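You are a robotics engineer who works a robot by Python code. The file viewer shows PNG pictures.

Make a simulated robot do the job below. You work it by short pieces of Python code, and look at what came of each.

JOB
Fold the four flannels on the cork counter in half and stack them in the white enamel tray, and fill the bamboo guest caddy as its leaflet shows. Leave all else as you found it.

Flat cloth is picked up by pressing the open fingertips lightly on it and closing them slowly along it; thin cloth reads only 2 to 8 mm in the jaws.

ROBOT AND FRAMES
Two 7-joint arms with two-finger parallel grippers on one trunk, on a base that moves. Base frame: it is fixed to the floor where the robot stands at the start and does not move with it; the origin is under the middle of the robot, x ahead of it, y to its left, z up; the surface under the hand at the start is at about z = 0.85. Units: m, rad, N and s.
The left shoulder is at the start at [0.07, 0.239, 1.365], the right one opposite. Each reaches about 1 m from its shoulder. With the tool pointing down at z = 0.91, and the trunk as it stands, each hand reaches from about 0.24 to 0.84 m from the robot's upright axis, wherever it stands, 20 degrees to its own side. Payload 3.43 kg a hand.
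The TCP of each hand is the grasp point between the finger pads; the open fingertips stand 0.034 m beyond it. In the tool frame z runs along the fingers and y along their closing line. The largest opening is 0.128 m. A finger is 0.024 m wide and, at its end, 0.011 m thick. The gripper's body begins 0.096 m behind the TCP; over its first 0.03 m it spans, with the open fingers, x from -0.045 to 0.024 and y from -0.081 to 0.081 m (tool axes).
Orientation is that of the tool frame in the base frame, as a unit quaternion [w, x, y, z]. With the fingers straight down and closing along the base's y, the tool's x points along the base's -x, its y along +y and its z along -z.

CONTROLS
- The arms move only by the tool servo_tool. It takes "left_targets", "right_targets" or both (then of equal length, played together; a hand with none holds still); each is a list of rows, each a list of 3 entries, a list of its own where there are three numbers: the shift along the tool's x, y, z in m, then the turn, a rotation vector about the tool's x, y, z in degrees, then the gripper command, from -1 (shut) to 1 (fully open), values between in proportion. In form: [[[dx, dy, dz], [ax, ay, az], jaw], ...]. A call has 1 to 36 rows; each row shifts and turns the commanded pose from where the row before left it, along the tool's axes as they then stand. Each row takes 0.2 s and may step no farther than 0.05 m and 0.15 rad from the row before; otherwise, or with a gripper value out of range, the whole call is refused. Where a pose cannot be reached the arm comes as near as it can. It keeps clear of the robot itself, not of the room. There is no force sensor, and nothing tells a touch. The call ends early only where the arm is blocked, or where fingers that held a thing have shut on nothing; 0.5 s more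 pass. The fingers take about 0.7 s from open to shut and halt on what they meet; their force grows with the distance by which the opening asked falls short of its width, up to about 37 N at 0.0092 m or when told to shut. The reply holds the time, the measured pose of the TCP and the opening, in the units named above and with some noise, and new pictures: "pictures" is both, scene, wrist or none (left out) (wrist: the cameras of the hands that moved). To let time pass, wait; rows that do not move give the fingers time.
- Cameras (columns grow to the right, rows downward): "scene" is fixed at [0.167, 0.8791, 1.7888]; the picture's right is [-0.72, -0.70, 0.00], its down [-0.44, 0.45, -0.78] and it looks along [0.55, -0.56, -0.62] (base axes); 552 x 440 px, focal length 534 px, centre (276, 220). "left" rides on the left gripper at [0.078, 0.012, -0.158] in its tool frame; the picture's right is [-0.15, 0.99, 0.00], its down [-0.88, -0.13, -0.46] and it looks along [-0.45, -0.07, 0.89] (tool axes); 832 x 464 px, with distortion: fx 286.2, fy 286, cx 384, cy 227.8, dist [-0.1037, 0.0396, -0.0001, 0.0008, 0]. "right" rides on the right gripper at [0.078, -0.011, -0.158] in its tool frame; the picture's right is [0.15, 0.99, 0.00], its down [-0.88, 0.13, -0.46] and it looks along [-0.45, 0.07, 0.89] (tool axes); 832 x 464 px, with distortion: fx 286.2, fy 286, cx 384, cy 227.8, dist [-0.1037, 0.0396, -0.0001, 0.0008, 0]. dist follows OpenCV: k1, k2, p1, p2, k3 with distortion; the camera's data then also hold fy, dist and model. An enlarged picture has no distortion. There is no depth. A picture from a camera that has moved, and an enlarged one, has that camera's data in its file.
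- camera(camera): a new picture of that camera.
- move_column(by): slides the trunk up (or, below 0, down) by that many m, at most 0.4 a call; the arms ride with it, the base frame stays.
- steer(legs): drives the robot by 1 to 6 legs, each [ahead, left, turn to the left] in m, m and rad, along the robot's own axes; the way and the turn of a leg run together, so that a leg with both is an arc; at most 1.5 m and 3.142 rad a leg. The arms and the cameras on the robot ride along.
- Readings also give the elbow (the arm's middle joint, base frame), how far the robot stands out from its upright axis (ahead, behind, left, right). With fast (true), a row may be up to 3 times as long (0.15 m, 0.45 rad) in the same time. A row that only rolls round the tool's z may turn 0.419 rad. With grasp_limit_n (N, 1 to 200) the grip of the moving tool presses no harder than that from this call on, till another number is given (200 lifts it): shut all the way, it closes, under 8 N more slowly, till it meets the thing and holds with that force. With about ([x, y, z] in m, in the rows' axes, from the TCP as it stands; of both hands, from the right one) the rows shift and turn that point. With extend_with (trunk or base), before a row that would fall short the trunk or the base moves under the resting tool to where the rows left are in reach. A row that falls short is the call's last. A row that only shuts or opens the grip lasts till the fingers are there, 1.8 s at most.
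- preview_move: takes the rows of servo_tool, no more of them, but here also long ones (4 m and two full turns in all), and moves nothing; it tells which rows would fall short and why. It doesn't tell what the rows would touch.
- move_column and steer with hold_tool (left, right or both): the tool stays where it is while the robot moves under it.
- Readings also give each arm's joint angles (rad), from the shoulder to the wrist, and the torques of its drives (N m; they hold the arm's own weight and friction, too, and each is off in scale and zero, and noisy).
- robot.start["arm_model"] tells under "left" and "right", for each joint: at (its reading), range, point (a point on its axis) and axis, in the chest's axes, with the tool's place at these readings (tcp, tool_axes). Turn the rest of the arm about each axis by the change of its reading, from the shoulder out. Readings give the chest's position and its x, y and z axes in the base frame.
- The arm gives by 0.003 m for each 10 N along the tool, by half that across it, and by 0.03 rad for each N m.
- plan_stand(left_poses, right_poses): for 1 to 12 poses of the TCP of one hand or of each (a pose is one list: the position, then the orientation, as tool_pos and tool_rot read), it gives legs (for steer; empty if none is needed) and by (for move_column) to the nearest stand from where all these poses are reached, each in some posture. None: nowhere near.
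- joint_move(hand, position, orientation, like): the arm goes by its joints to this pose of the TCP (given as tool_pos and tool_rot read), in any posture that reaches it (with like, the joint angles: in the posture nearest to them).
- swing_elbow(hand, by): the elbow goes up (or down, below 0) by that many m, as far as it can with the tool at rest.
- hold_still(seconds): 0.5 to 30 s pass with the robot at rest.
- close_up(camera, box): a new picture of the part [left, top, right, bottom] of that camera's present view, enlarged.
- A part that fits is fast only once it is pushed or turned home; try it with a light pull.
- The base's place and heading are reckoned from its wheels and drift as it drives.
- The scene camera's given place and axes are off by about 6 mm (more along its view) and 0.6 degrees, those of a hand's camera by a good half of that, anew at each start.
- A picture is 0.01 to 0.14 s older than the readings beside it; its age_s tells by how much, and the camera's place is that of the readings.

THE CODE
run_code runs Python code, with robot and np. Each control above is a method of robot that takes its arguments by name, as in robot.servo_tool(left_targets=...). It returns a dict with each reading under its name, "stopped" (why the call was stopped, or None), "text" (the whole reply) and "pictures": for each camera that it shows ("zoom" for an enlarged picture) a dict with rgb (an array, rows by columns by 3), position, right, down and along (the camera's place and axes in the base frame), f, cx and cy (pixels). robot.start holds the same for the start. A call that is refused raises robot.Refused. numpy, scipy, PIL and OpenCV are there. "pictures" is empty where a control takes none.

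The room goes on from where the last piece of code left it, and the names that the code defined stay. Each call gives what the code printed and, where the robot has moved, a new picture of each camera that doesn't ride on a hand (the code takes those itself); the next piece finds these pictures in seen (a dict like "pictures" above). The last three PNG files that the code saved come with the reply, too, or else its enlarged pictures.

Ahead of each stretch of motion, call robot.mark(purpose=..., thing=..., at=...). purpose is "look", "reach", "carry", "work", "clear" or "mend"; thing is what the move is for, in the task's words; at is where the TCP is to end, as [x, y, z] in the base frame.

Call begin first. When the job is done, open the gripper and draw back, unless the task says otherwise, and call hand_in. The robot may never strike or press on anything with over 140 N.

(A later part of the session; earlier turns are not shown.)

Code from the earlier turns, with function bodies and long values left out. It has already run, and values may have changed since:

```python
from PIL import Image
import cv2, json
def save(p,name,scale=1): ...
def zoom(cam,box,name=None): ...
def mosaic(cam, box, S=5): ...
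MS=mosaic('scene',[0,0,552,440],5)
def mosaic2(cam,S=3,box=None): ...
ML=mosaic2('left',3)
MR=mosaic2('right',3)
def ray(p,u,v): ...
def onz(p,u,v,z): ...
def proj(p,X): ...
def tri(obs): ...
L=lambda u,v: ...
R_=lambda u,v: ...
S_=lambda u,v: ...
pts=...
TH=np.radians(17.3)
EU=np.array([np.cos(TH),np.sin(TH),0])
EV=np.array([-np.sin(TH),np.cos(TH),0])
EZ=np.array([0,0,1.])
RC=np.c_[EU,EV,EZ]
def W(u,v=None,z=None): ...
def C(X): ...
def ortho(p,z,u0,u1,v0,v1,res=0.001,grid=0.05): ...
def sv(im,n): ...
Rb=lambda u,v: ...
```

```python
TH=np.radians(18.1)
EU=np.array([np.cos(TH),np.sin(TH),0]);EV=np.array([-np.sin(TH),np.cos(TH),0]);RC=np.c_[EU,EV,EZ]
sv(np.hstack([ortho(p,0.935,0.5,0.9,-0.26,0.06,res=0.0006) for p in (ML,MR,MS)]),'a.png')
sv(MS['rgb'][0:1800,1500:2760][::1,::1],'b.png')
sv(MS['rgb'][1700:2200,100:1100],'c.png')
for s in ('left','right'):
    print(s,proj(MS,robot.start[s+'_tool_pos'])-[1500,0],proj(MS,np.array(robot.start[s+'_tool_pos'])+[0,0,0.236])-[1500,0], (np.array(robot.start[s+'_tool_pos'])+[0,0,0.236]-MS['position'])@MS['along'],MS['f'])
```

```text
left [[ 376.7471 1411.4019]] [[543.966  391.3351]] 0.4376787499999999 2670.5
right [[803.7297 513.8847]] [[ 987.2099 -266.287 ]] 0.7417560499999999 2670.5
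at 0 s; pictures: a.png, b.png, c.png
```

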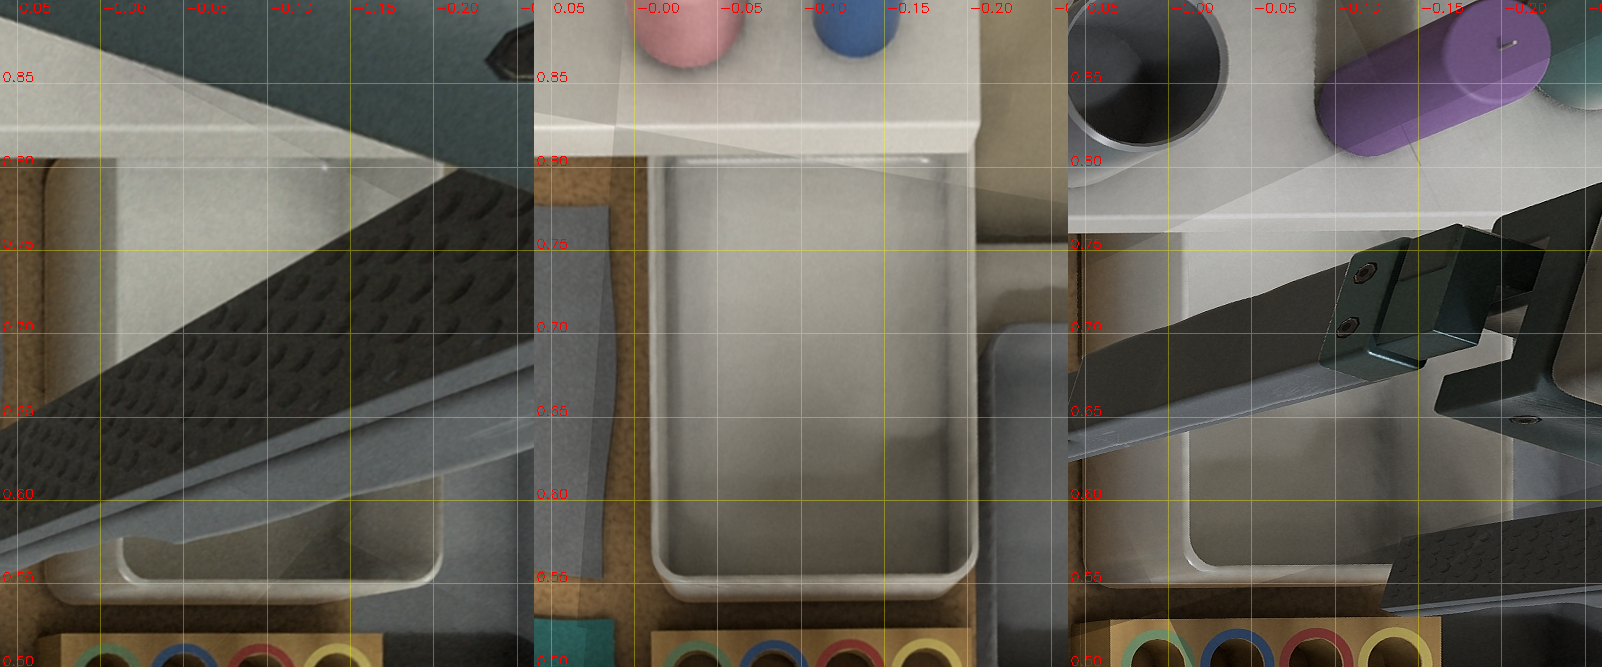

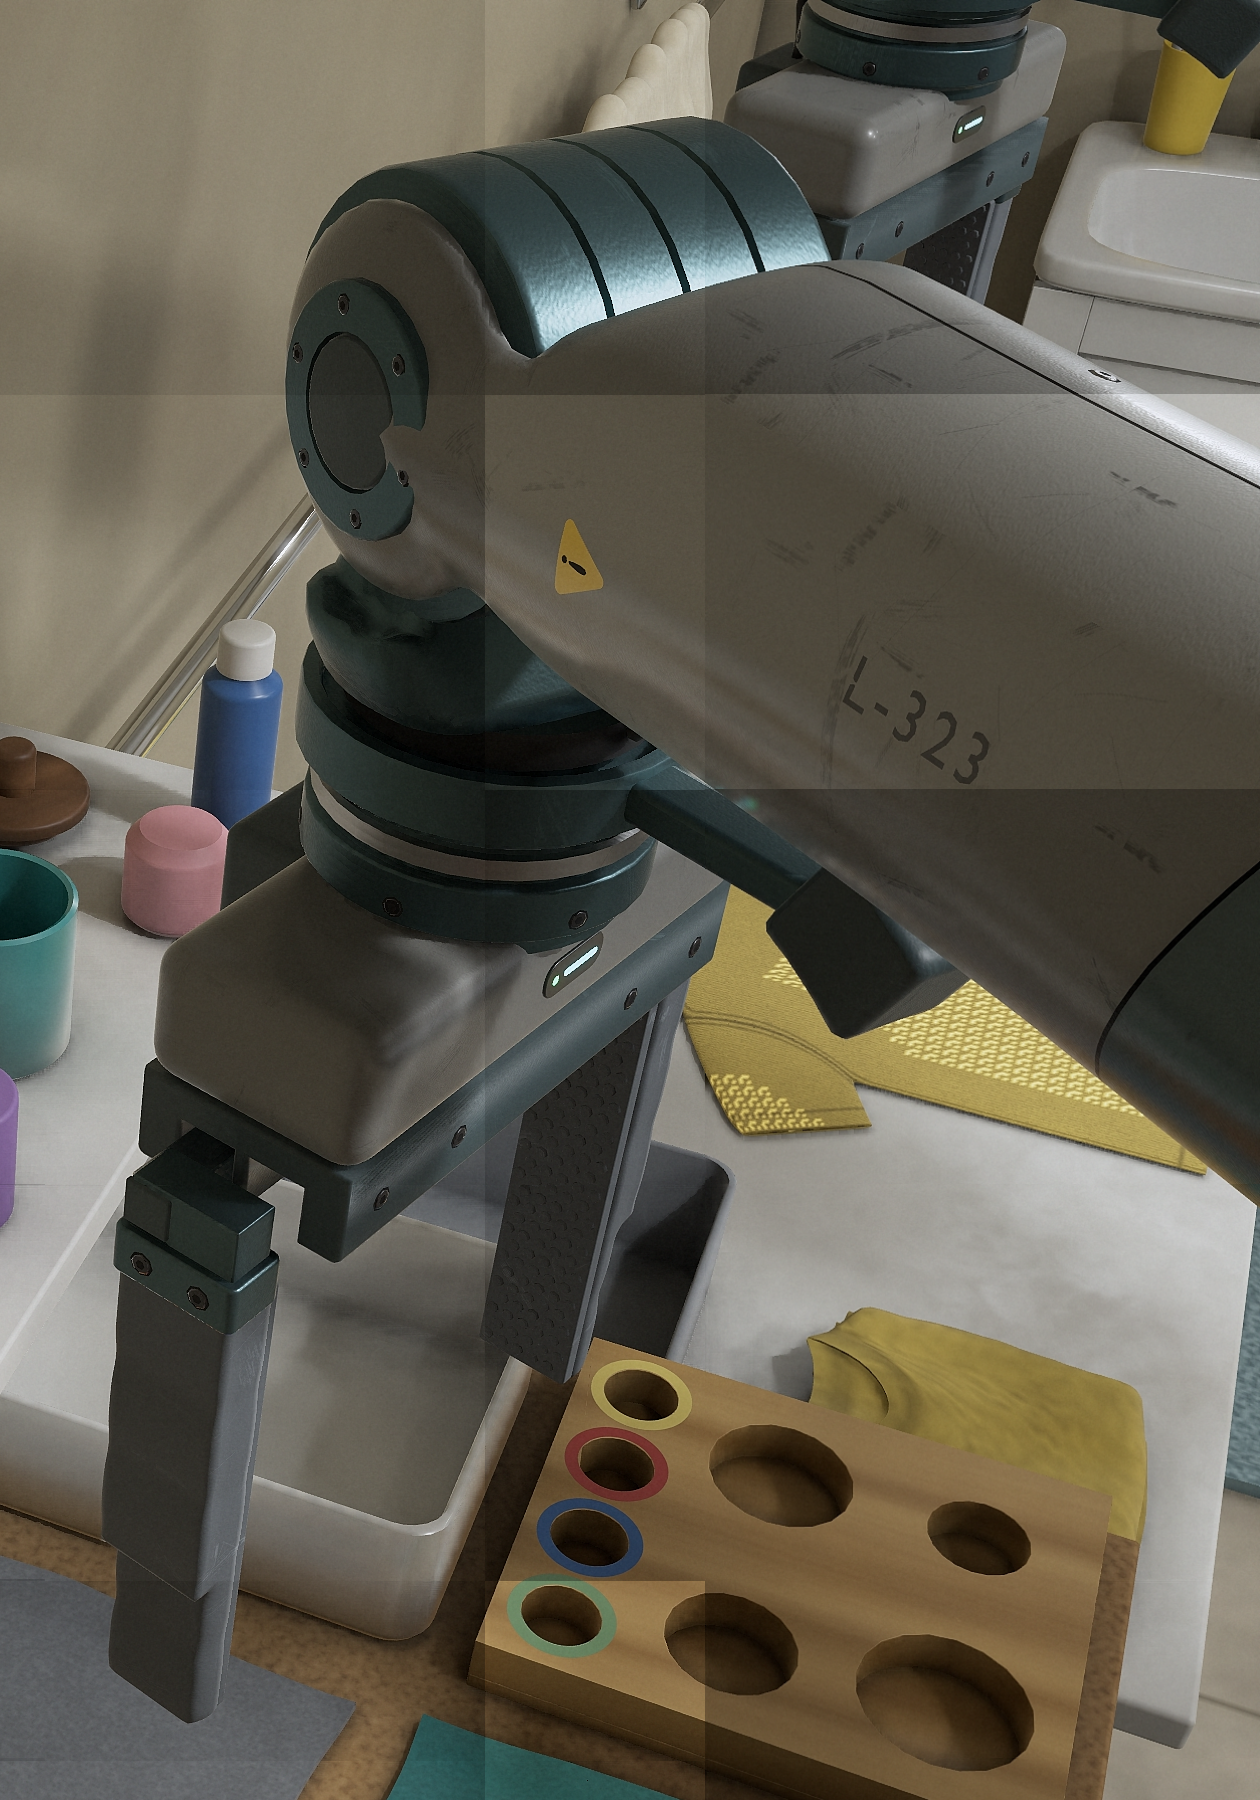

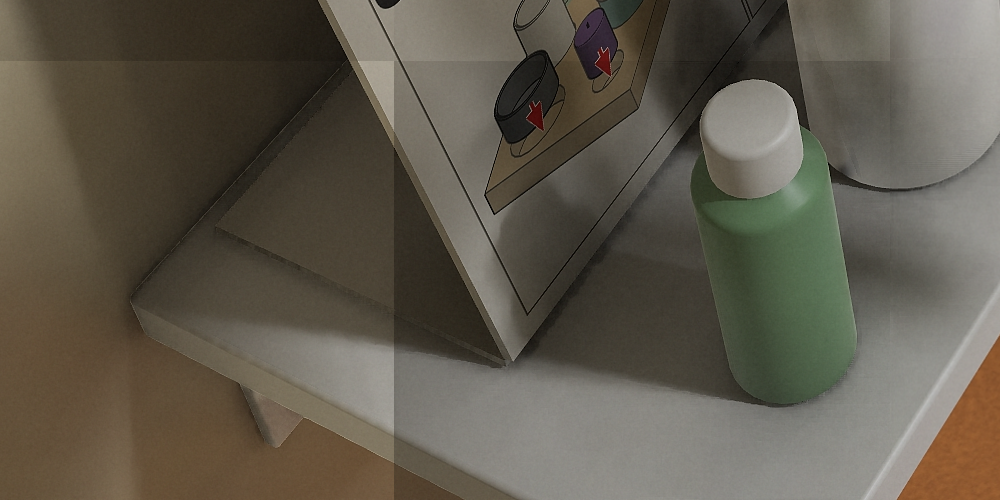

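```python
from scipy.spatial.transform import Rotation as Rot
from scipy.optimize import least_squares
Sb=lambda u,v:(MS,u+1700,v+1100)
ML['cam']='left';MR['cam']='right';MS['cam']='scene'
pts['hy'].append(Sb(441,294));pts['hr'].append(Sb(416,363));pts['hb'].append(Sb(389,437));pts['hg'].append(Sb(361,515))
pts['hteal'].append(Sb(581,375));pts['hwhite'].append(Sb(531,543));pts['hcandle'].append(Sb(779,437));pts['hdish'].append(Sb(745,602))
pts['caddyFR'].append(Sb(394,238));pts['teal_NR']=[L(358,328),Sb(830,849)];pts['caddyNL']=[L(297,355),Sb(856,743)];pts['caddyNR']=[L(87,489),R_(163,76),Sb(912,397)]
for k in ('shelfcorner','caddyFL'): pts.pop(k,None)
pts.update({'redcap':[Rb(780,360),S_(424,853)],'leafcross':[Rb(447,652),S_(409,385)],'leafcross2':[Rb(738,616),S_(231,573)],'leafb':[Rb(222,398),S_(494,718)],'leafb2':[Rb(434,367),S_(337,922)]})
CAL={c:np.zeros(6) for c in ('scene','left','right')}
def cal(p,d=None):
    d=CAL[p['cam']] if d is None else d
    A=np.c_[p['right'],p['down'],p['along']]
    U_,_,Vt=np.linalg.svd(A);A=U_@Vt
    B=A@Rot.from_rotvec(d[3:]).as_matrix()
    q=dict(p);q.update(position=p['position']+A@d[:3],right=B[:,0],down=B[:,1],along=B[:,2]);return q
def bundle(pts,known={},extra=None):
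    names=[k for k in pts if k not in known];X0=np.array([tri(pts[k])[0] for k in names])
    cams=['scene','left','right']
    sig={'scene':np.r_[.004,.004,.008,[np.radians(.45)]*3],'left':np.r_[.002,.002,.004,[np.radians(.25)]*3]};sig['right']=sig['left']
    def f(x):
        D={c:x[6*i:6*i+6] for i,c in enumerate(cams)};X=dict(zip(names,x[18:].reshape(-1,3)));X.update(known)
        r=[D[c]/sig[c] for c in cams];cache={}
        for k,obs in pts.items():
            for p,u,v in obs:
                if id(p) not in cache: cache[id(p)]=cal(p,D[p['cam']])
                r.append((proj(cache[id(p)],X[k])[0]-[u,v])/p['f']/p.get('sig',0.0015))
        if extra: r.append(extra(X,D))
        return np.concatenate(r)
    s=least_squares(f,np.r_[np.zeros(18),X0.ravel()],x_scale=0.01,loss='soft_l1')
    return {c:s.x[6*i:6*i+6] for i,c in enumerate(cams)},dict(zip(names,s.x[18:].reshape(-1,3))),s
MS['sig']=0.0008
def ex(X,D):
    h=np.array([X[k][2] for k in ('hy','hr','hb','hg','hteal','hwhite','hcandle','hdish','caddyFR','caddyNL','caddyNR')])
    c=np.array([X[k][2] for k in X if k[:3] in('tea','pur','or_','gr_')])
    return np.r_[(h-h.mean())/0.0005,(c-c.mean())/0.001,(X['leafcross'][2]-X['leafcross2'][2])/.0005]
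D,X,s=bundle(pts,extra=ex)
print(D,np.sqrt(np.mean(s.fun**2)))
for k in X: print(k,C(X[k]))
CAL.update(D)
mS,mL,mR=cal(MS),cal(ML),cal(MR)
sv(np.hstack([ortho(p,1.18,0.6,0.92,-0.2,0.62,res=0.0006) for p in (mS,)]),'a.png')
sv(np.vstack([ortho(p,1.18,0.62,0.82,-0.2,0.62,res=0.0006) for p in (mR,mL)]),'b.png')
```

```text
{'scene': array([ 0.0026,  0.002 , -0.0017, -0.0028,  0.0034,  0.0034]), 'left': array([-0.0001, -0.0003,  0.0017,  0.004 ,  0.0021, -0.0024]), 'right': array([ 0.0001,  0.0011, -0.0014,  0.0044, -0.006 ,  0.0038])} 0.4937013535140116
teal_FR [0.5375 0.0216 0.856 ]
teal_FL [0.5404 0.2699 0.8556]
pur_FR [0.5377 0.2973 0.8554]
pur_FL [0.5403 0.5442 0.8558]
or_NR [0.5643 0.3042 0.8557]
or_NL [0.5683 0.5511 0.8557]
or_FR [0.8166 0.2973 0.8561]
gr_NL [0.5688 0.2771 0.8557]
gr_FL [0.8221 0.2704 0.8558]
gr_FR [0.8175 0.0242 0.8553]
gr_NR [0.5653 0.0288 0.8561]
hy [ 0.4971 -0.1871  0.8808]
hr [ 0.4968 -0.137   0.8808]
hb [ 0.4965 -0.0868  0.8809]
hg [ 0.4963 -0.0371  0.8809]
hteal [ 0.4263 -0.1638  0.8808]
hwhite [ 0.4263 -0.054   0.8807]
hcandle [ 0.3388 -0.1641  0.8808]
hdish [ 0.3376 -0.0622  0.8807]
wick [0.7101 0.147  1.2356]
soaptop [ 0.705  -0.0506  1.2217]
dishtop [0.711  0.2743 1.2176]
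cork_NR [ 0.2681 -0.2266  0.8476]
caddyFR [ 0.5274 -0.2156  0.8809]
teal_NR [0.2864 0.0281 0.8557]
caddyNL [ 0.2869 -0.0076  0.8808]
caddyNR [ 0.2873 -0.2158  0.8807]
redcap [0.7098 0.3605 1.2777]
leafcross [0.7909 0.2261 1.3225]
leafcross2 [0.7882 0.327  1.3227]
leafb [0.7679 0.2263 1.1945]
leafb2 [0.7665 0.3268 1.1941]
at 0 s; pictures: a.png, b.png
```

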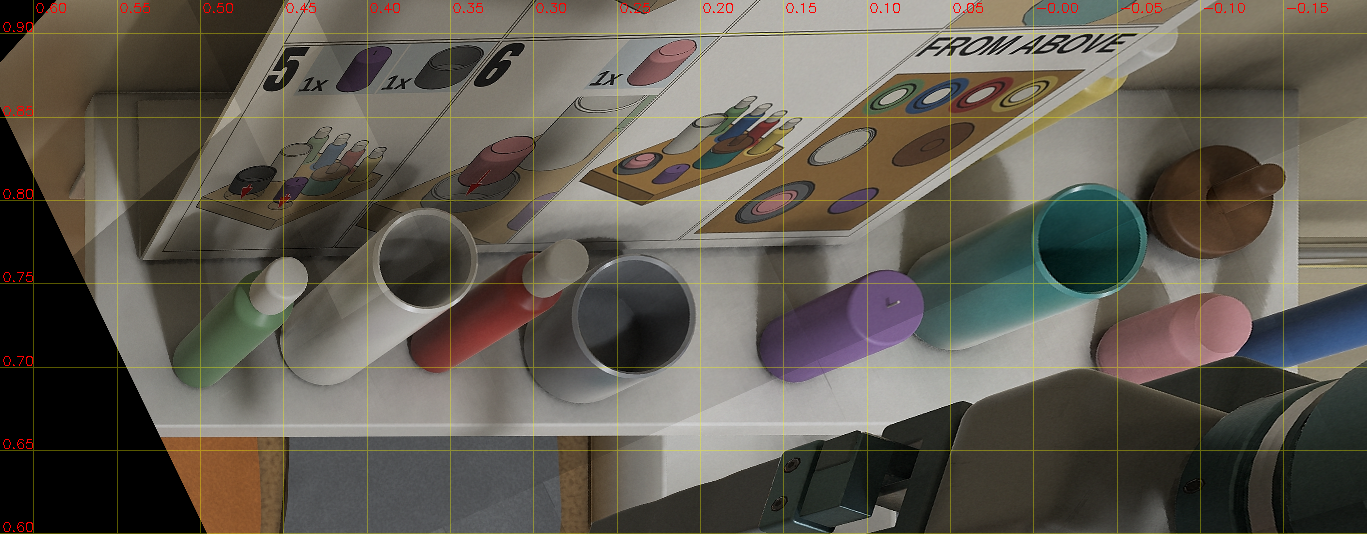

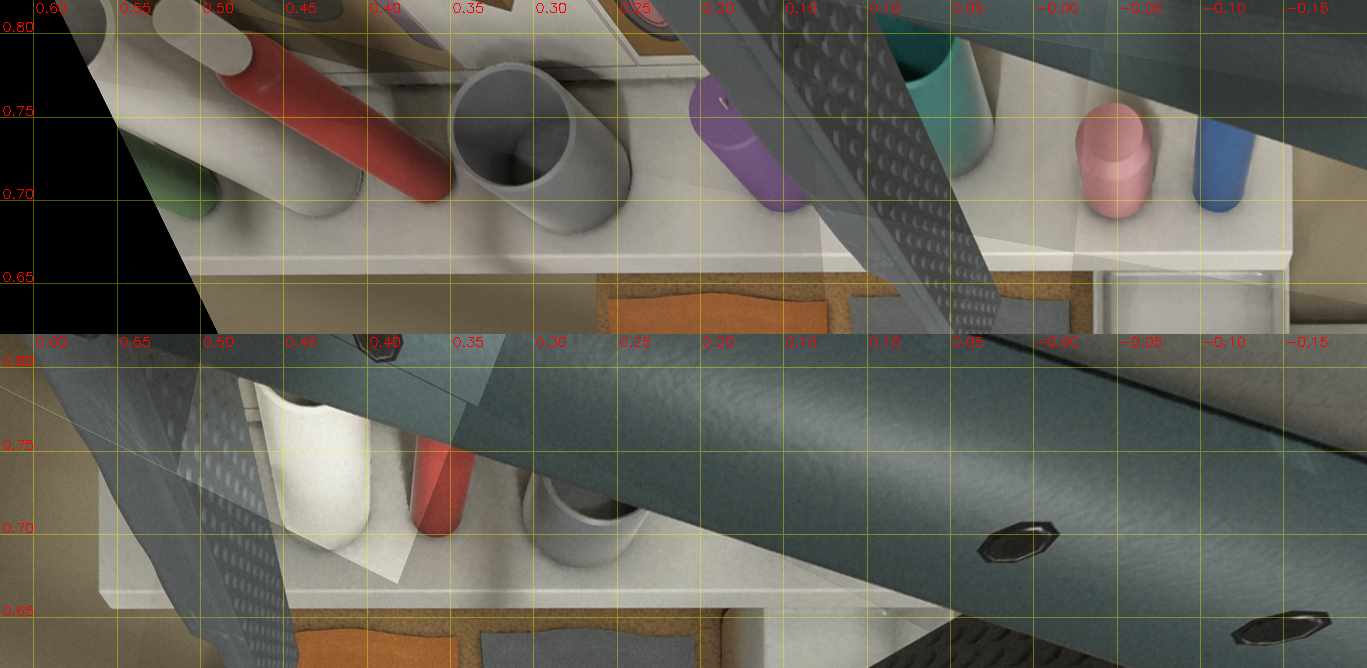

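```python
AM=robot.start['arm_model']
KM={}
for s in('left','right'):
    m=AM[s];KM[s]=dict(q0=np.array(m['at']),P=np.array(m['point']),A=np.array([np.array(a)/np.linalg.norm(a) for a in m['axis']]),tcp=np.array(m['tcp']),T=Rot.from_matrix(np.array(m['tool_axes']).T).as_matrix(),lim=np.array(m['range']))
def rod(a,t):
    K=np.array([[0,-a[2],a[1]],[a[2],0,-a[0]],[-a[1],a[0],0]]);return np.eye(3)+np.sin(t)*K+(1-np.cos(t))*K@K
def fk(s,q,chest):
    m=KM[s];R=chest[1].copy();t=chest[0].copy();Ps=[];As=[]
    for i in range(7):
        Ps.append(R@m['P'][i]+t);As.append(R@m['A'][i])
        Ri=rod(m['A'][i],q[i]-m['q0'][i]);t=t+R@(m['P'][i]-Ri@m['P'][i]);R=R@Ri
    return R@m['tcp']+t,R@m['T'],np.array(Ps),np.array(As)
def chest_of(r): return (np.array(r['chest position']),np.array(r['chest axes']).T)
def q2R(q): return Rot.from_quat([q[1],q[2],q[3],q[0]]).as_matrix()
def R2q(R):
    x,y,z,w=Rot.from_matrix(R).as_quat();return [float(w),float(x),float(y),float(z)]
for s in KM:
    p,R,Ps,As=fk(s,robot.start[s+'_joint angles'],chest_of(robot.start));print(p,robot.start[s+'_tool_pos'],Ps[3],np.linalg.norm(Ps[3]-Ps[1]),np.linalg.norm(Ps[5]-Ps[3]),np.linalg.norm(Ps[5]-p))
def ik(s,p,R,q,chest,qref=None,it=60,w=0.05):
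    q=np.array(q,float);lim=KM[s]['lim']
    for k in range(it):
        pp,RR,Ps,As=fk(s,q,chest)
        e=np.r_[p-pp,0.3*Rot.from_matrix(R@RR.T).as_rotvec()]
        J=np.vstack([np.cross(As,pp-Ps).T,0.3*As.T])
        Ji=J.T@np.linalg.inv(J@J.T+1e-4*np.eye(6))
        dq=Ji@e
        if qref is not None and k<it-8: dq+=(np.eye(7)-Ji@J)@(qref-q)*w
        elif np.linalg.norm(e)<2e-4: break
        n=np.abs(dq).max()
        if n>0.25: dq*=0.25/n
        q=np.clip(q+dq,lim[:,0]+0.02,lim[:,1]-0.02)
    return q,np.linalg.norm(e)
R0=np.diag([-1.,1,-1])
def ori(yaw=0,pitch=0,roll=0,spin=0):
    # counter frame. spin about tool z first; pitch>0: fingers point to +u (wrist toward robot); roll>0: wrist leans to +v; yaw about vertical last
    return RC@rod(EZ,np.radians(yaw))@rod([1,0,0],np.radians(-roll))@rod([0,1,0],np.radians(-pitch))@rod(EZ,np.radians(spin))@R0
print(C(ori(0,40,0)[:,2]),C(ori(0,0,40)[:,2]))
def rel(p0,R0_,p1,R1):
    return [list(map(float,R0_.T@(p1-p0))),list(map(float,np.degrees(Rot.from_matrix(R0_.T@R1).as_rotvec())))]
st=robot.start
pl,Rl=np.array(st['left_tool_pos']),q2R(st['left_tool_rot']);pr,Rr=np.array(st['right_tool_pos']),q2R(st['right_tool_rot'])
r=robot.preview_move(left_targets=[rel(pl,Rl,W(0.76,0.15,0.89),ori(0,40))+[0]],right_targets=[rel(pr,Rr,W(0.58,0.15,0.89),ori(0,30))+[0]])
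print(r['text']);print(r.keys())
```

```text
[0.3738 0.5038 1.3724] [0.3782, 0.5063, 1.3703] [0.0506 0.6026 1.5939] 0.42961112469935 0.3381913504875091 0.23600745097646253
[0.5118 0.0771 1.3877] [0.5163, 0.0797, 1.3862] [ 0.4511 -0.2503  1.5632] 0.42965473690038725 0.33819006751954 0.2360067518598024
[ 0.6428 -0.     -0.766 ] [-0.     -0.6428 -0.766 ]
left hand would fall short: row 1 (row 1: joint 1, 2 at its end (1 is at the shoulder); short by 0.099 m and 0.14 rad; another posture of the arm reaches the last pose; with extend_with the robot looks for a place from which the rows are in reach)
right hand would fall short: row 1 (row 1: the arm would meet the robot's body; short by 0.035 m and 0.035 rad; the last pose is in reach with the trunk moved by -0.05 m; with extend_with the robot looks for a place from which the rows are in reach)
dict_keys(['stopped', 'text', 'left hand would fall short', 'right hand would fall short', 'pictures'])
at 0 s; pictures: scene
```

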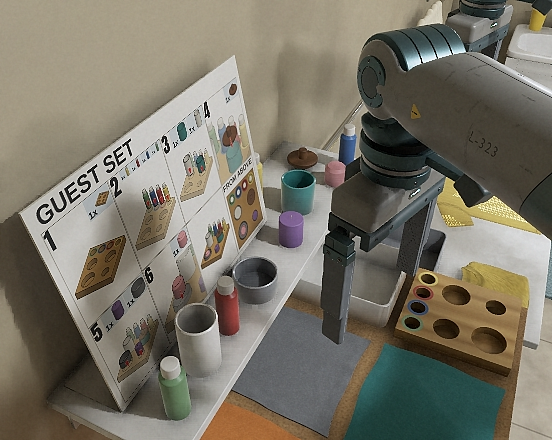

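```python
for z in (0.15,0.25,0.35):
    print(z,[onz(mL,u+300,v,z)[:2] for u,v in [(222,20),(297,222),(380,277),(668,0),(692,70)]])
sv(np.hstack([ortho(p,0.25,-0.3,0.5,-0.5,0.7,res=0.0015,grid=0.1) for p in (mL,mR)]),'a.png')
sv(np.vstack([np.hstack([ortho(p,z,0.5,0.9,-0.26,0.06,res=0.0007) for p in (mL,mR,mS)]) for z in(0.925,0.85)]),'b.png')
sv(ML['rgb'][0:700,1300:2633],'c.png')
```

```text
0.15 [array([-0.1335, -0.3216]), array([ 0.0872, -0.3319]), array([ 0.1672, -0.2474]), array([-0.0723,  0.242 ]), array([0.0007, 0.2529])]
0.25 [array([-0.1019, -0.2606]), array([ 0.1028, -0.2702]), array([ 0.177 , -0.1918]), array([-0.0451,  0.262 ]), array([0.0226, 0.2721])]
0.35 [array([-0.0703, -0.1996]), array([ 0.1184, -0.2085]), array([ 0.1867, -0.1362]), array([-0.018 ,  0.2821]), array([0.0444, 0.2914])]
at 0 s; pictures: a.png, b.png, c.png
```

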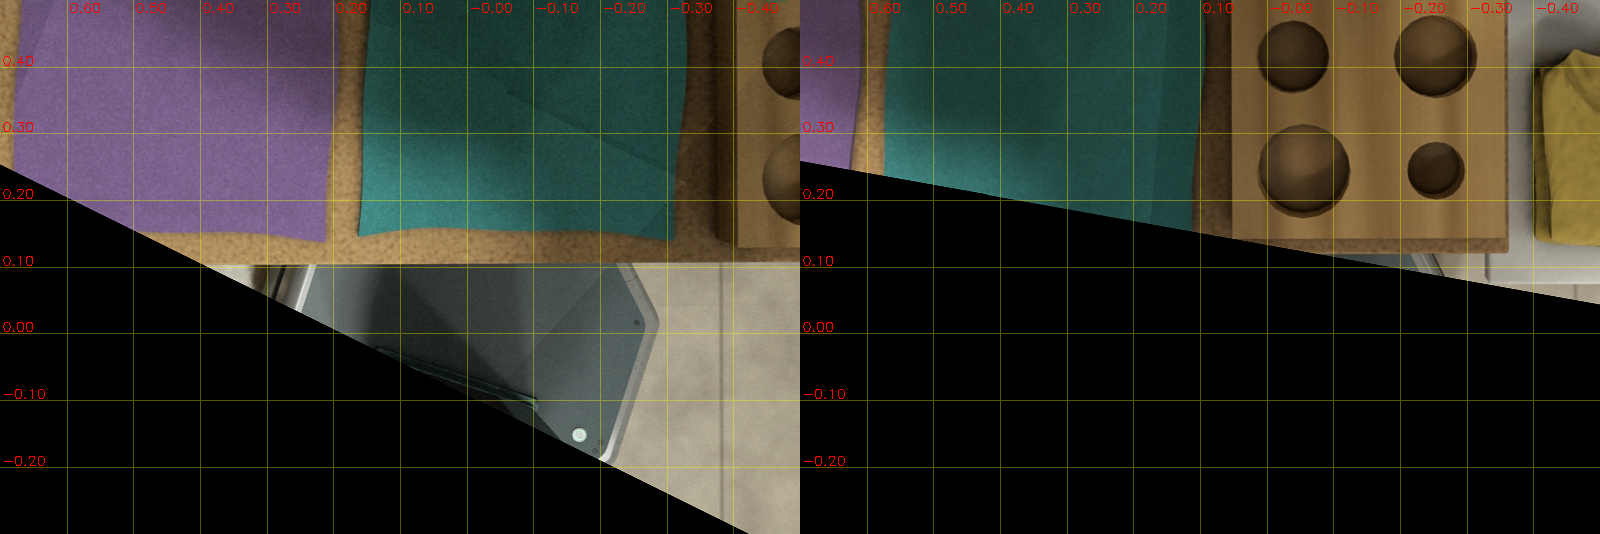

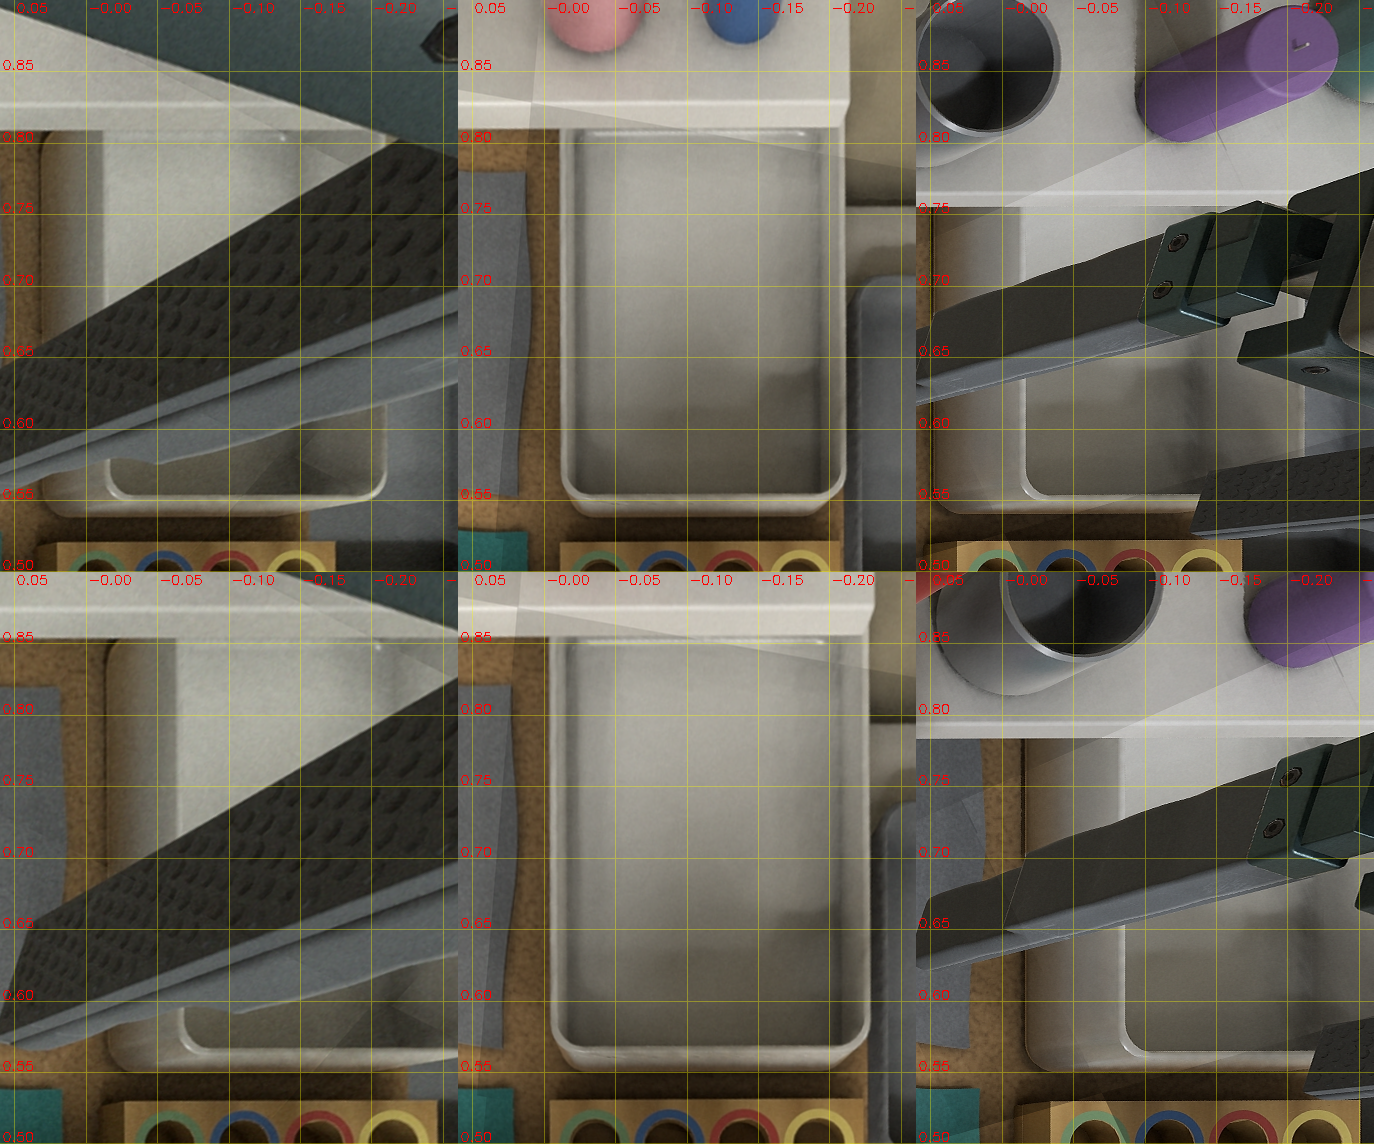

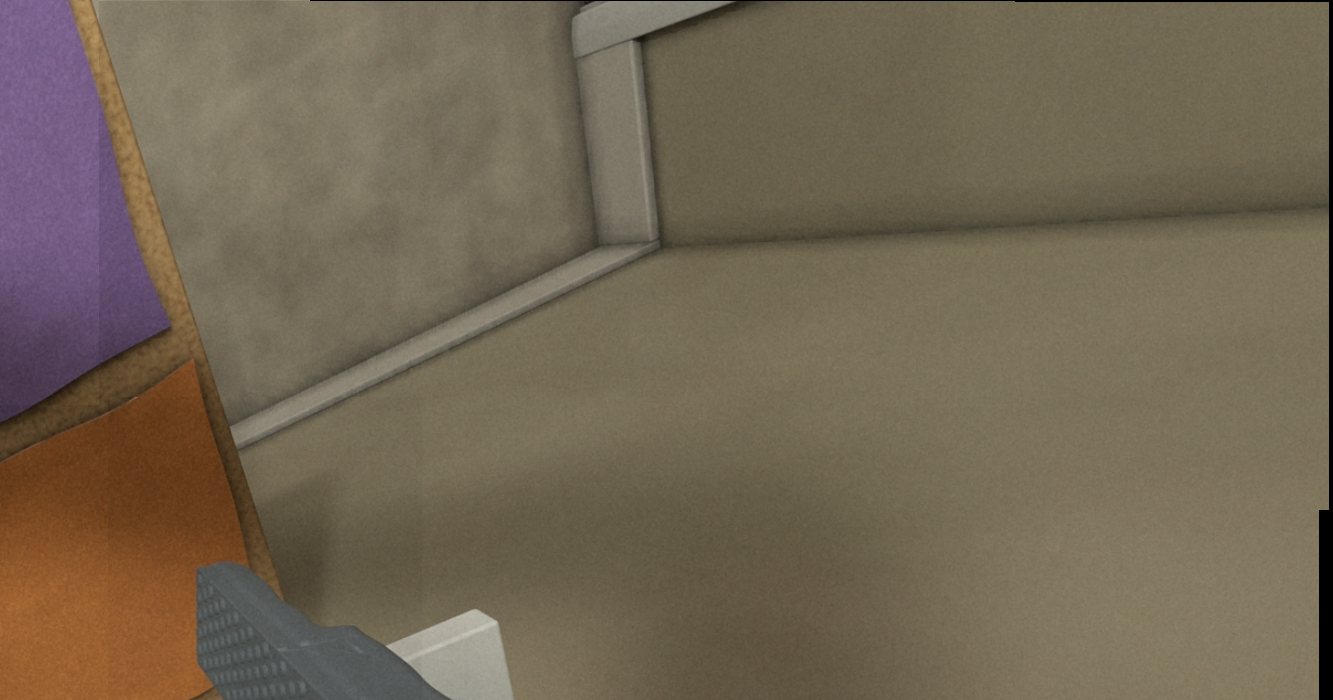

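```python
def hand_spheres(s,p,R,w=0.03):
    L_=[]
    for sg in(-1,1):
        for z in np.arange(0.022,-0.1,-0.02): L_.append([0,sg*(w/2+0.008),z,0.013])
    for y in(-0.052,-0.026,0,0.026,0.052):
        L_.append([0,y,-0.115,0.028]);L_.append([0,y*0.85,-0.135,0.028])
    for y in(-0.015,0.015): L_.append([-0.025,y,-0.135,0.024])
    for z in(-0.165,-0.195): L_.append([0,0,z,0.035])
    sg=1 if s=='left' else -1
    L_.append([0.085,sg*0.012,-0.17,0.023]);L_.append([0.055,sg*0.008,-0.175,0.012])
    L_=np.array(L_);return np.c_[L_[:,:3]@R.T+p,L_[:,3]]
def arm_spheres(s,q,chest):
    p,R,Ps,As=fk(s,q,chest);o=[]
    for k in(-0.018,0.018): o.append(np.r_[Ps[5]+k*As[5],0.043])
    for t in np.linspace(0.18,1,8): o.append(np.r_[Ps[5]+(Ps[4]-Ps[5])*t,0.052])
    for t in np.linspace(0,1,4): o.append(np.r_[Ps[4]+(Ps[3]-Ps[4])*t,0.06])
    for t in np.linspace(0.1,0.8,6): o.append(np.r_[Ps[3]+(Ps[1]-Ps[3])*t,0.06])
    return np.array(o)
BOX={'shelf':[0.665,0.87,-0.157,0.565,1.164,1.182],'table':[0.267,0.87,-0.227,0.567,0,0.85],'wall':[0.868,1.2,-2,2,0,3],
'trayL':[0.55,0.86,-0.017,-0.012,0.85,0.926],'trayR':[0.55,0.86,-0.211,-0.206,0.85,0.926],'trayN':[0.55,0.555,-0.211,-0.012,0.85,0.926],'trayF':[0.855,0.86,-0.211,-0.012,0.85,0.926],
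'caddy':[0.287,0.527,-0.216,-0.008,0.85,0.881],'items':[0.68,0.83,-0.14,0.52,1.18,1.285],'leaf1':[0.765,0.86,0.10,0.54,1.18,1.28],'leaf2':[0.782,0.86,0.10,0.54,1.28,1.38],'leaf3':[0.80,0.86,0.10,0.54,1.38,1.52]}
def boxd(S,b):
    c=S[:,:3]@RC;lo=np.array(b[0::2]);hi=np.array(b[1::2])
    d=np.maximum(lo-c,c-hi);return np.linalg.norm(np.maximum(d,0),axis=1)+np.minimum(d.max(1),0)-S[:,3]
def ssd(A,B): return (np.linalg.norm(A[:,None,:3]-B[None,:,:3],axis=2)-A[:,None,3]-B[None,:,3]).min()
def torso_d(S,chest):
    c=(S[:,:3]-chest[0])@chest[1];lo=np.array([-0.15,-0.15,-0.45]);hi=np.array([0.16,0.15,0.3])
    d=np.maximum(lo-c,c-hi);return (np.linalg.norm(np.maximum(d,0),axis=1)+np.minimum(d.max(1),0)-S[:,3])
def mkchest(u,v,head,z): return (W(u,v,z),RC@rod(EZ,np.radians(head)))
def tcp_from_tip(u,v,z,R):
    # (u,v) = centre of finger end, z = height of its lowest corner
    return W(u,v,z+0.012*abs(R[2,0]))-0.034*R[:,2]
def swivel_family(s,p,R,chest,n=24):
    out=[];rng=np.random.default_rng(0);lim=KM[s]['lim']
    for k in range(n):
        q0=np.array([rng.uniform(0,1.5),rng.uniform(0,1.2),rng.uniform(-1.5,1.5),1.2,rng.uniform(-2,2),rng.uniform(-1.5,1.5),rng.uniform(-2,2)])
        q,e=ik(s,p,R,q0,chest,it=40)
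        if e<1e-3 and q[1]<1.5: out.append(q)
    return out
def key(name):
    if name in('grey','orange'):
        v={'grey':0.15,'orange':0.425}[name];Rl=ori(-5,40);Rr=ori(5,43)
        return (tcp_from_tip(0.79,v,0.853,Rl),Rl),(tcp_from_tip(0.595,v,0.853,Rr),Rr)
    if name in('teal','purple'):
        v={'teal':0.147,'purple':0.42}[name];Rl=ori(-5,20);Rr=ori(5,18)
        return (tcp_from_tip(0.51,v,0.853,Rl),Rl),(tcp_from_tip(0.315,v,0.853,Rr),Rr)
    if name=='rim':
        Rl=ori(-20,52);Rr=ori(15,43)
        return (tcp_from_tip(0.80,-0.02,0.955,Rl),Rl),(tcp_from_tip(0.61,-0.02,0.955,Rr),Rr)
    if name=='tray':
        Rl=ori(-10,38);Rr=ori(10,33)
        return (tcp_from_tip(0.805,-0.15,0.88,Rl),Rl),(tcp_from_tip(0.615,-0.15,0.88,Rr),Rr)
for stand in [(0.0,0.08,0,1.30),(0.02,0.12,-5,1.30)]:
    ch=mkchest(*stand);print(stand)
    for n in('grey','orange','teal','purple','rim','tray'):
        kl,kr=key(n);F={s:swivel_family(s,*k,ch) for s,k in(('left',kl),('right',kr))}
        Hl,Hr=hand_spheres('left',*kl),hand_spheres('right',*kr)
        best=None
        AL=[arm_spheres('left',q,ch) for q in F['left']];AR=[arm_spheres('right',q,ch) for q in F['right']]
        for ql,al in zip(F['left'],AL):
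            for qr,ar in zip(F['right'],AR):
                d=(ssd(al,np.r_[Hr,ar]),ssd(ar,Hl),min(boxd(np.r_[al,ar],b).min() for b in BOX.values()),torso_d(np.r_[al[:-2],ar[:-2]],ch).min())
                sc=min(d)+0.1*sum(d)
                if best is None or sc>best[0]: best=(sc,d,ql,qr)
        print(n,len(F['left']),len(F['right']),'hh %.3f'%ssd(Hl,Hr),'shelf %.3f'%boxd(Hl,BOX['shelf']).min(), None if best is None else (np.round(best[1],3),np.round(best[2],2),np.round(best[3],2)))
```

```text
(0.0, 0.08, 0, 1.3)
grey 15 14 hh 0.035 shelf 0.095 (array([0.051, 0.142, 0.05 , 0.06 ]), array([ 1.02,  0.36, -1.32,  1.46,  0.46, -1.16,  1.08]), array([ 0.76,  0.15, -1.35,  1.86,  0.06, -1.66,  1.29]))
orange 19 0 hh 0.035 shelf 0.095 None
teal 16 2 hh 0.031 shelf 0.210 (array([ 0.073,  0.098,  0.166, -0.159]), array([ 1.05,  0.5 , -1.54,  2.14,  0.72, -1.61,  1.52]), array([-0.26, -0.37, -0.84,  2.27,  2.45,  1.97, -2.88]))
purple 10 0 hh 0.031 shelf 0.210 None
rim 14 16 hh 0.044 shelf 0.033 (array([0.039, 0.154, 0.014, 0.083]), array([ 1.15,  0.18, -1.4 ,  1.45,  0.39, -1.07,  1.07]), array([ 0.51,  0.37, -0.67,  2.23,  0.27, -1.7 ,  0.6 ]))
tray 4 16 hh 0.036 shelf 0.061 (array([0.034, 0.125, 0.013, 0.015]), array([ 1.11, -0.38, -1.19,  0.6 ,  0.38, -1.05,  0.9 ]), array([ 0.39,  0.54, -0.47,  2.1 ,  0.45, -1.6 ,  0.5 ]))
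(0.02, 0.12, -5, 1.3)
grey 13 14 hh 0.035 shelf 0.095 (array([0.053, 0.142, 0.048, 0.061]), array([ 0.93,  0.4 , -1.23,  1.57,  0.37, -1.28,  1.13]), array([ 0.74,  0.17, -1.36,  1.92,  0.06, -1.64,  1.25]))
orange 18 0 hh 0.035 shelf 0.095 None
teal 12 3 hh 0.031 shelf 0.210 (array([ 0.074,  0.098,  0.152, -0.168]), array([ 1.04,  0.48, -1.56,  2.2 ,  0.7 , -1.68,  1.66]), array([-0.3 , -0.31, -0.86,  2.35,  2.48,  1.99, -2.94]))
purple 10 0 hh 0.031 shelf 0.210 None
rim 13 16 hh 0.044 shelf 0.033 (array([0.039, 0.155, 0.014, 0.086]), array([ 1.11,  0.21, -1.36,  1.53,  0.32, -1.18,  1.13]), array([ 0.49,  0.36, -0.64,  2.25,  0.32, -1.68,  0.52]))
tray 10 16 hh 0.036 shelf 0.061 (array([0.033, 0.126, 0.013, 0.017]), array([ 1.08, -0.33, -1.14,  0.71, -2.84,  1.14, -2.17]), array([ 0.39,  0.52, -0.46,  2.08,  0.49, -1.59,  0.4 ]))
at 0 s; pictures: none, as the robot has not moved
```

```python
CL={'grey':(0.693,0.150),'orange':(0.693,0.425),'teal':(0.413,0.147),'purple':(0.413,0.421)}
def pair(u,v,z,yaw,pl,pr,yl=0,yr=0,h=0.095,rl=0,rr=0):
    e=np.array([np.cos(np.radians(yaw)),np.sin(np.radians(yaw))])
    Rl=ori(yaw+yl,pl,rl);Rr=ori(yaw+yr,pr,rr)
    return (tcp_from_tip(u+h*e[0],v+h*e[1],z,Rl),Rl),(tcp_from_tip(u-h*e[0],v-h*e[1],z,Rr),Rr)
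KEYS={'grey':pair(*CL['grey'],0.853,0,40,43,-5,5),'orange':pair(*CL['orange'],0.853,90,40,43,-5,0),'teal':pair(*CL['teal'],0.853,90,25,28,-5,0),'purple':pair(*CL['purple'],0.853,90,30,35,-5,0),
'mid':pair(0.55,0.25,0.98,45,42,42,-15,5),'rim':pair(0.705,-0.02,0.95,0,52,43,-20,15),'tray':pair(0.71,-0.15,0.88,0,38,33,-10,10)}
def bestpair(kl,kr,ch):
    F={s:[q for q in swivel_family(s,*k,ch,30) if q[5]<0] for s,k in(('left',kl),('right',kr))}
    Hl,Hr=hand_spheres('left',*kl),hand_spheres('right',*kr);best=None
    AL=[arm_spheres('left',q,ch) for q in F['left']];AR=[arm_spheres('right',q,ch) for q in F['right']]
    for ql,al in zip(F['left'],AL):
        for qr,ar in zip(F['right'],AR):
            d=(ssd(al,np.r_[Hr,ar]),ssd(ar,Hl),min(boxd(np.r_[al,ar],b).min() for b in BOX.values()),torso_d(np.r_[al[:-2],ar[:-2]],ch).min())
            sc=min(d)+0.1*sum(d)
            if best is None or sc>best[0]: best=(sc,d,ql,qr)
    return F,best,ssd(Hl,Hr)
for stand in [(0.02,0.04,0,1.28)]:
    ch=mkchest(*stand);print(stand)
    for n,(kl,kr) in KEYS.items():
        F,best,hh=bestpair(kl,kr,ch)
        print(n,len(F['left']),len(F['right']),'hh %.3f'%hh, None if best is None else (np.round(best[1],3),np.round(best[2],2),np.round(best[3],2)))
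ch=mkchest(0.02,0.04,0,1.365)
for s,n,P in [('left','green',(0.704,0.501,1.275)),('left','hr',(0.497,-0.137,0.95)),('left','hdish',(0.338,-0.062,0.915)),('left','hwhite',(0.426,-0.054,0.95)),('right','candle',(0.711,0.146,1.23)),('right','dish',(0.713,0.273,1.23)),('right','lid',(0.795,-0.1,1.23)),('right','yellow',(0.80,0.04,1.28)),('right','hcandle',(0.339,-0.164,0.92))]:
    for pt in(0,25):
        F=[q for q in swivel_family(s,W(P),ori(0,pt),ch,16) if q[5]<0]
        td=[torso_d(arm_spheres(s,q,ch)[:-2],ch).min() for q in F]
        print(s,n,pt,len(F),(round(max(td),3),np.round(F[np.argmax(td)],2)) if F else '')
```

```text
(0.02, 0.04, 0, 1.28)
grey 18 15 hh 0.032 (array([0.049, 0.138, 0.05 , 0.047]), array([ 1.06,  0.49, -1.38,  1.61,  0.5 , -1.18,  1.14]), array([ 0.82,  0.07, -1.4 ,  1.84,  0.09, -1.73,  1.36]))
orange 9 7 hh 0.030 (array([0.05 , 0.135, 0.043, 0.041]), array([ 1.01,  0.68, -1.2 ,  1.38,  0.55, -1.85,  2.06]), array([ 1.16, -0.16, -1.41,  0.77,  1.69, -0.88, -0.88]))
teal 0 10 hh 0.040 None
purple 4 13 hh 0.048 (array([0.078, 0.127, 0.104, 0.061]), array([ 0.6 ,  1.16, -1.05,  2.3 ,  0.75, -1.94,  2.49]), array([ 1.41, -0.09, -1.97,  1.79,  0.97, -0.69,  0.59]))
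mid 7 17 hh 0.043 (array([0.051, 0.144, 0.137, 0.098]), array([ 1.02,  0.75, -1.19,  2.28,  0.51, -1.99,  1.68]), array([ 1.22,  0.23, -1.54,  2.29,  0.62, -1.44,  1.14]))
rim 18 18 hh 0.044 (array([0.039, 0.152, 0.016, 0.099]), array([ 1.16,  0.28, -1.4 ,  1.61,  0.4 , -1.12,  1.09]), array([ 0.66,  0.39, -0.89,  2.27,  0.29, -1.76,  0.83]))
tray 11 17 hh 0.036 (array([0.034, 0.127, 0.014, 0.02 ]), array([ 1.  , -0.24, -1.04,  0.98,  0.24, -1.27,  0.86]), array([ 0.34,  0.34, -0.38,  2.18,  0.31, -1.79,  0.39]))
left green 0 2 (np.float64(0.174), array([ 1.57,  0.82, -1.11,  1.18,  1.39, -1.99,  0.32]))
left green 25 3 (np.float64(0.196), array([ 1.34,  1.01, -0.87,  1.62,  1.24, -1.69,  0.47]))
left hr 0 4 (np.float64(0.039), array([ 1.08, -0.11, -1.48,  1.49,  1.07, -1.66,  1.55]))
left hr 25 4 (np.float64(0.003), array([ 0.74, -0.14, -1.32,  1.71,  0.28, -1.91,  1.41]))
left hdish 0 4 (np.float64(0.056), array([ 1.13,  0.01, -1.82,  2.  ,  1.07, -1.54,  2.06]))
left hdish 25 2 (np.float64(-0.155), array([-0.29, -0.32, -0.89,  2.11, -0.74, -1.74,  0.5 ]))
left hwhite 0 4 (np.float64(0.067), array([ 1.11,  0.09, -1.6 ,  1.89,  1.11, -1.65,  1.79]))
left hwhite 25 1 (np.float64(-0.135), array([-0.06, -0.38, -0.76,  2.06, -0.63, -1.86,  0.41]))
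right candle 0 4 (np.float64(0.056), array([ 1.54, -0.16, -1.13,  0.87,  1.25, -1.89,  0.97]))
right candle 25 5 (np.float64(0.076), array([ 1.62,  0.01, -1.43,  1.38,  1.16, -1.63,  1.33]))
right dish 0 0 
right dish 25 3 (np.float64(0.033), array([ 1.49, -0.36, -1.15,  0.93,  0.82, -1.72,  1.13]))
right lid 0 4 (np.float64(0.105), array([ 1.7 ,  0.24, -1.55,  0.86,  1.63, -1.7 ,  0.63]))
right lid 25 5 (np.float64(0.133), array([ 1.55,  0.44, -1.32,  1.43,  1.16, -1.56,  0.94]))
right yellow 0 7 (np.float64(0.041), array([ 1.72, -0.38,  0.81,  0.17, -0.78, -1.84,  0.26]))
right yellow 25 6 (np.float64(0.092), array([ 1.62,  0.13, -1.29,  1.19,  1.13, -1.63,  0.99]))
right hcandle 0 3 (np.float64(0.107), array([ 0.48,  0.78, -1.08,  2.45,  0.82, -1.85,  1.37]))
right hcandle 25 0
at 0 s; pictures: none, as the robot has not moved
```

```python
KEYS['teal']=pair(*CL['teal'],0.853,90,20,28,-8,0)
KEYS['teal_u']=pair(*CL['teal'],0.853,0,15,12,-12,10)
KEYS['pre']=pair(0.56,0.17,0.99,0,40,43,-15,10)
ch=mkchest(0.02,0.04,0,1.365);BQ={}
for n,(kl,kr) in KEYS.items():
    F,best,hh=bestpair(kl,kr,ch);BQ[n]=best
    print(n,len(F['left']),len(F['right']),'hh %.3f'%hh, None if best is None else (np.round(best[1],3),np.round(best[2],2),np.round(best[3],2)))
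for s,i in(('left',2),('right',3)):
    q0=np.array(st[s+'_joint angles']);q1=BQ['pre'][i]
    for t in np.linspace(0,1,11):
        q=q0+(q1-q0)*t;p,R,Ps,As=fk(s,q,ch);S=np.r_[hand_spheres(s,p,R,0.128),arm_spheres(s,q,ch)]
        dd={k:boxd(S,b).min() for k,b in BOX.items()};k=min(dd,key=dd.get)
        print(s,round(t,1),C(p),C(R[:,2]),C(Ps[3]),k,round(dd[k],3))
```

```text
grey 18 15 hh 0.032 (array([0.049, 0.138, 0.05 , 0.04 ]), array([ 0.94,  0.44, -1.38,  1.46,  0.39, -1.04,  1.14]), array([ 0.7 ,  0.07, -1.43,  1.69, -0.03, -1.55,  1.36]))
orange 9 5 hh 0.030 (array([0.05 , 0.134, 0.032, 0.017]), array([ 0.92,  0.61, -1.21,  1.22,  0.48, -1.7 ,  2.08]), array([ 1.08, -0.31, -1.46,  0.38,  1.9 , -0.84, -1.25]))
teal 6 10 hh 0.055 (array([ 0.092,  0.124,  0.096, -0.109]), array([-0.06, -0.35, -0.11,  2.17, -0.78, -1.99,  1.14]), array([ 1.2 ,  0.52, -1.98,  2.11,  0.85, -0.79,  0.24]))
purple 5 13 hh 0.048 (array([0.078, 0.129, 0.14 , 0.051]), array([ 0.48,  1.09, -1.09,  2.15,  0.58, -1.8 ,  2.48]), array([ 1.11, -0.04, -1.87,  1.65,  0.88, -0.77,  0.35]))
mid 16 17 hh 0.043 (array([0.051, 0.144, 0.145, 0.098]), array([ 0.85,  0.74, -1.22,  2.19,  0.32, -1.86,  1.67]), array([ 1.18,  0.25, -1.75,  2.2 ,  0.43, -1.28,  1.22]))
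rim 17 18 hh 0.044 (array([0.039, 0.153, 0.016, 0.088]), array([ 1.02,  0.26, -1.4 ,  1.49,  0.27, -1.  ,  1.09]), array([ 0.4 ,  0.33, -0.78,  2.16,  0.11, -1.57,  0.65]))
tray 10 17 hh 0.036 (array([0.033, 0.129, 0.013, 0.015]), array([ 0.99, -0.25, -1.23,  0.78,  0.31, -1.05,  0.96]), array([ 0.17,  0.22, -0.27,  2.05,  0.18, -1.58,  0.19]))
teal_u 16 3 hh 0.032 (array([0.061, 0.077, 0.069, 0.022]), array([ 1.51,  0.42, -2.3 ,  2.09,  0.77, -1.01,  1.81]), array([ 0.59,  0.02, -1.54,  2.07,  0.43, -1.99,  1.57]))
pre 18 3 hh 0.052 (array([ 0.061,  0.156,  0.043, -0.02 ]), array([ 0.64,  0.57, -0.85,  2.12,  0.43, -1.51,  0.77]), array([ 0.36, -0.13, -1.19,  2.15, -0.38, -1.98,  0.83]))
left 0.0 [0.3897 0.541  1.3747] [ 0.0044  0.0056 -1.    ] [0.0658 0.6393 1.5955] items 0.285
left 0.1 [0.4034 0.5727 1.3175] [ 0.0344  0.0056 -0.9994] [0.0728 0.6714 1.535 ] items 0.261
left 0.2 [0.4212 0.5884 1.2564] [ 0.0634  0.0067 -0.998 ] [0.0859 0.6931 1.4713] shelf 0.232
left 0.3 [0.4435 0.5875 1.195 ] [ 0.096   0.0081 -0.9953] [0.1049 0.7039 1.4066] shelf 0.203
left 0.4 [0.4701 0.5697 1.1371] [ 0.1364  0.0082 -0.9906] [0.1294 0.7034 1.3429] shelf 0.182
left 0.5 [0.5002 0.5358 1.0859] [ 0.188   0.005  -0.9822] [0.1585 0.6917 1.2824] shelf 0.147
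left 0.6 [0.5324 0.4866 1.0447] [ 0.253  -0.0044 -0.9674] [0.1911 0.6691 1.2267] shelf 0.118
left 0.7 [0.5646 0.4237 1.0161] [ 0.3319 -0.0235 -0.943 ] [0.226  0.6363 1.1776] shelf 0.097
left 0.8 [0.5943 0.3491 1.0023] [ 0.4228 -0.0555 -0.9045] [0.2617 0.5942 1.1364] shelf 0.083
left 0.9 [0.6185 0.2654 1.0046] [ 0.5214 -0.1029 -0.8471] [0.2965 0.544  1.104 ] shelf 0.074
left 1.0 [0.6339 0.1757 1.0238] [ 0.6209 -0.1664 -0.766 ] [0.3289 0.4869 1.081 ] shelf 0.071
right 0.0 [0.5277 0.1142 1.3896] [ 0.0042  0.0028 -1.    ] [ 0.4664 -0.2135  1.5643] items 0.16
right 0.1 [0.4836 0.2113 1.3353] [-0.2116  0.3519 -0.9118] [ 0.4943 -0.2037  1.4987] items 0.179
right 0.2 [0.4348 0.2921 1.3255] [-0.3951  0.644  -0.6551] [ 0.5106 -0.1938  1.4294] items 0.157
right 0.3 [0.4054 0.3484 1.3485] [-0.4522  0.8443 -0.2876] [ 0.5151 -0.184   1.3584] items 0.111
right 0.4 [0.4092 0.377  1.3813] [-0.3335  0.9386  0.0881] [ 0.5076 -0.1742  1.2877] items 0.099
right 0.5 [0.4449 0.3789 1.398 ] [-0.054   0.9318  0.3588] [ 0.4884 -0.1645  1.2194] shelf 0.117
right 0.6 [0.497  0.3585 1.3788] [0.3106 0.8424 0.4404] [ 0.458  -0.1548  1.1554] shelf 0.139
right 0.7 [0.5413 0.3219 1.3172] [0.6501 0.6949 0.3074] [ 0.4173 -0.1452  1.0976] items 0.123
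right 0.8 [0.5544 0.2748 1.2224] [0.858  0.5137 0.0012] [ 0.3677 -0.1357  1.0476] items 0.063
right 0.9 [0.5215 0.2219 1.1156] [ 0.8672  0.3176 -0.3836] [ 0.3105 -0.1262  1.0067] caddy 0.066
right 1.0 [0.4421 0.166  1.023 ] [ 0.6716  0.1184 -0.7314] [ 0.2475 -0.1169  0.9762] caddy 0.043
at 0 s; pictures: none, as the robot has not moved
```

```python
def mark(purpose,thing,at): robot.mark(purpose=purpose,thing=thing,at=[round(float(a),3) for a in at])
mark('reach','grey flannel',KEYS['grey'][0][0])
r=robot.steer(legs=[[0.013,0.0465,0.319]]);LAST=r
print(r['text'])
def shot(cam):
    p=robot.camera(camera=cam)['pictures'][cam];p['cam']=cam;return p
def mos(cam,S=3,box=None):
    p=mosaic2(cam,S,box);p['cam']=cam;return p
ML1=mos('left');MR1=mos('right')
sv(ML1['rgb'][0:1100,300:1900],'l.png');sv(MR1['rgb'][0:1100,600:2200],'r.png')
```

```text
time_s: 1.6
left_tool_pos: [0.2071, 0.6445, 1.3712]
left_tool_rot: [-0.001, -0.159, 0.987, 0.001]
left_width: 0.1282
left_joint angles: [0.225, 2.129, 0.012, 2.016, 2.171, -1.559, 0.38]
left_joint torques: [7.07, 18.52, 11.35, -8.88, -0.27, -0.18, 0.05]
left_elbow: [-0.135, 0.636, 1.594]
right_tool_pos: [0.4721, 0.2823, 1.3863]
right_tool_rot: [-0.001, -0.158, 0.987, 0.001]
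right_width: 0.1282
right_joint angles: [2.044, 0.103, -1.492, 1.525, -1.103, 1.709, -1.669]
right_joint torques: [35.6, 2.49, 5.31, -3.43, 0.11, -0.3, -0.29]
right_elbow: [0.512, -0.049, 1.563]
trunk travel left (down, up): [-0.845, 0.095]
robot x, y, heading: [0.0048, 0.0475, 0.317]
stands out: [0.57, 0.3, 0.69, 0.32]
chest position: [0.0089, 0.0499, 1.3648]
chest axes: [[0.9498, 0.3129, -0.0033], [-0.3129, 0.9498, -0.0002], [0.0031, 0.0012, 1.0]]
at 2 s; pictures: scene, l.png, r.png
```

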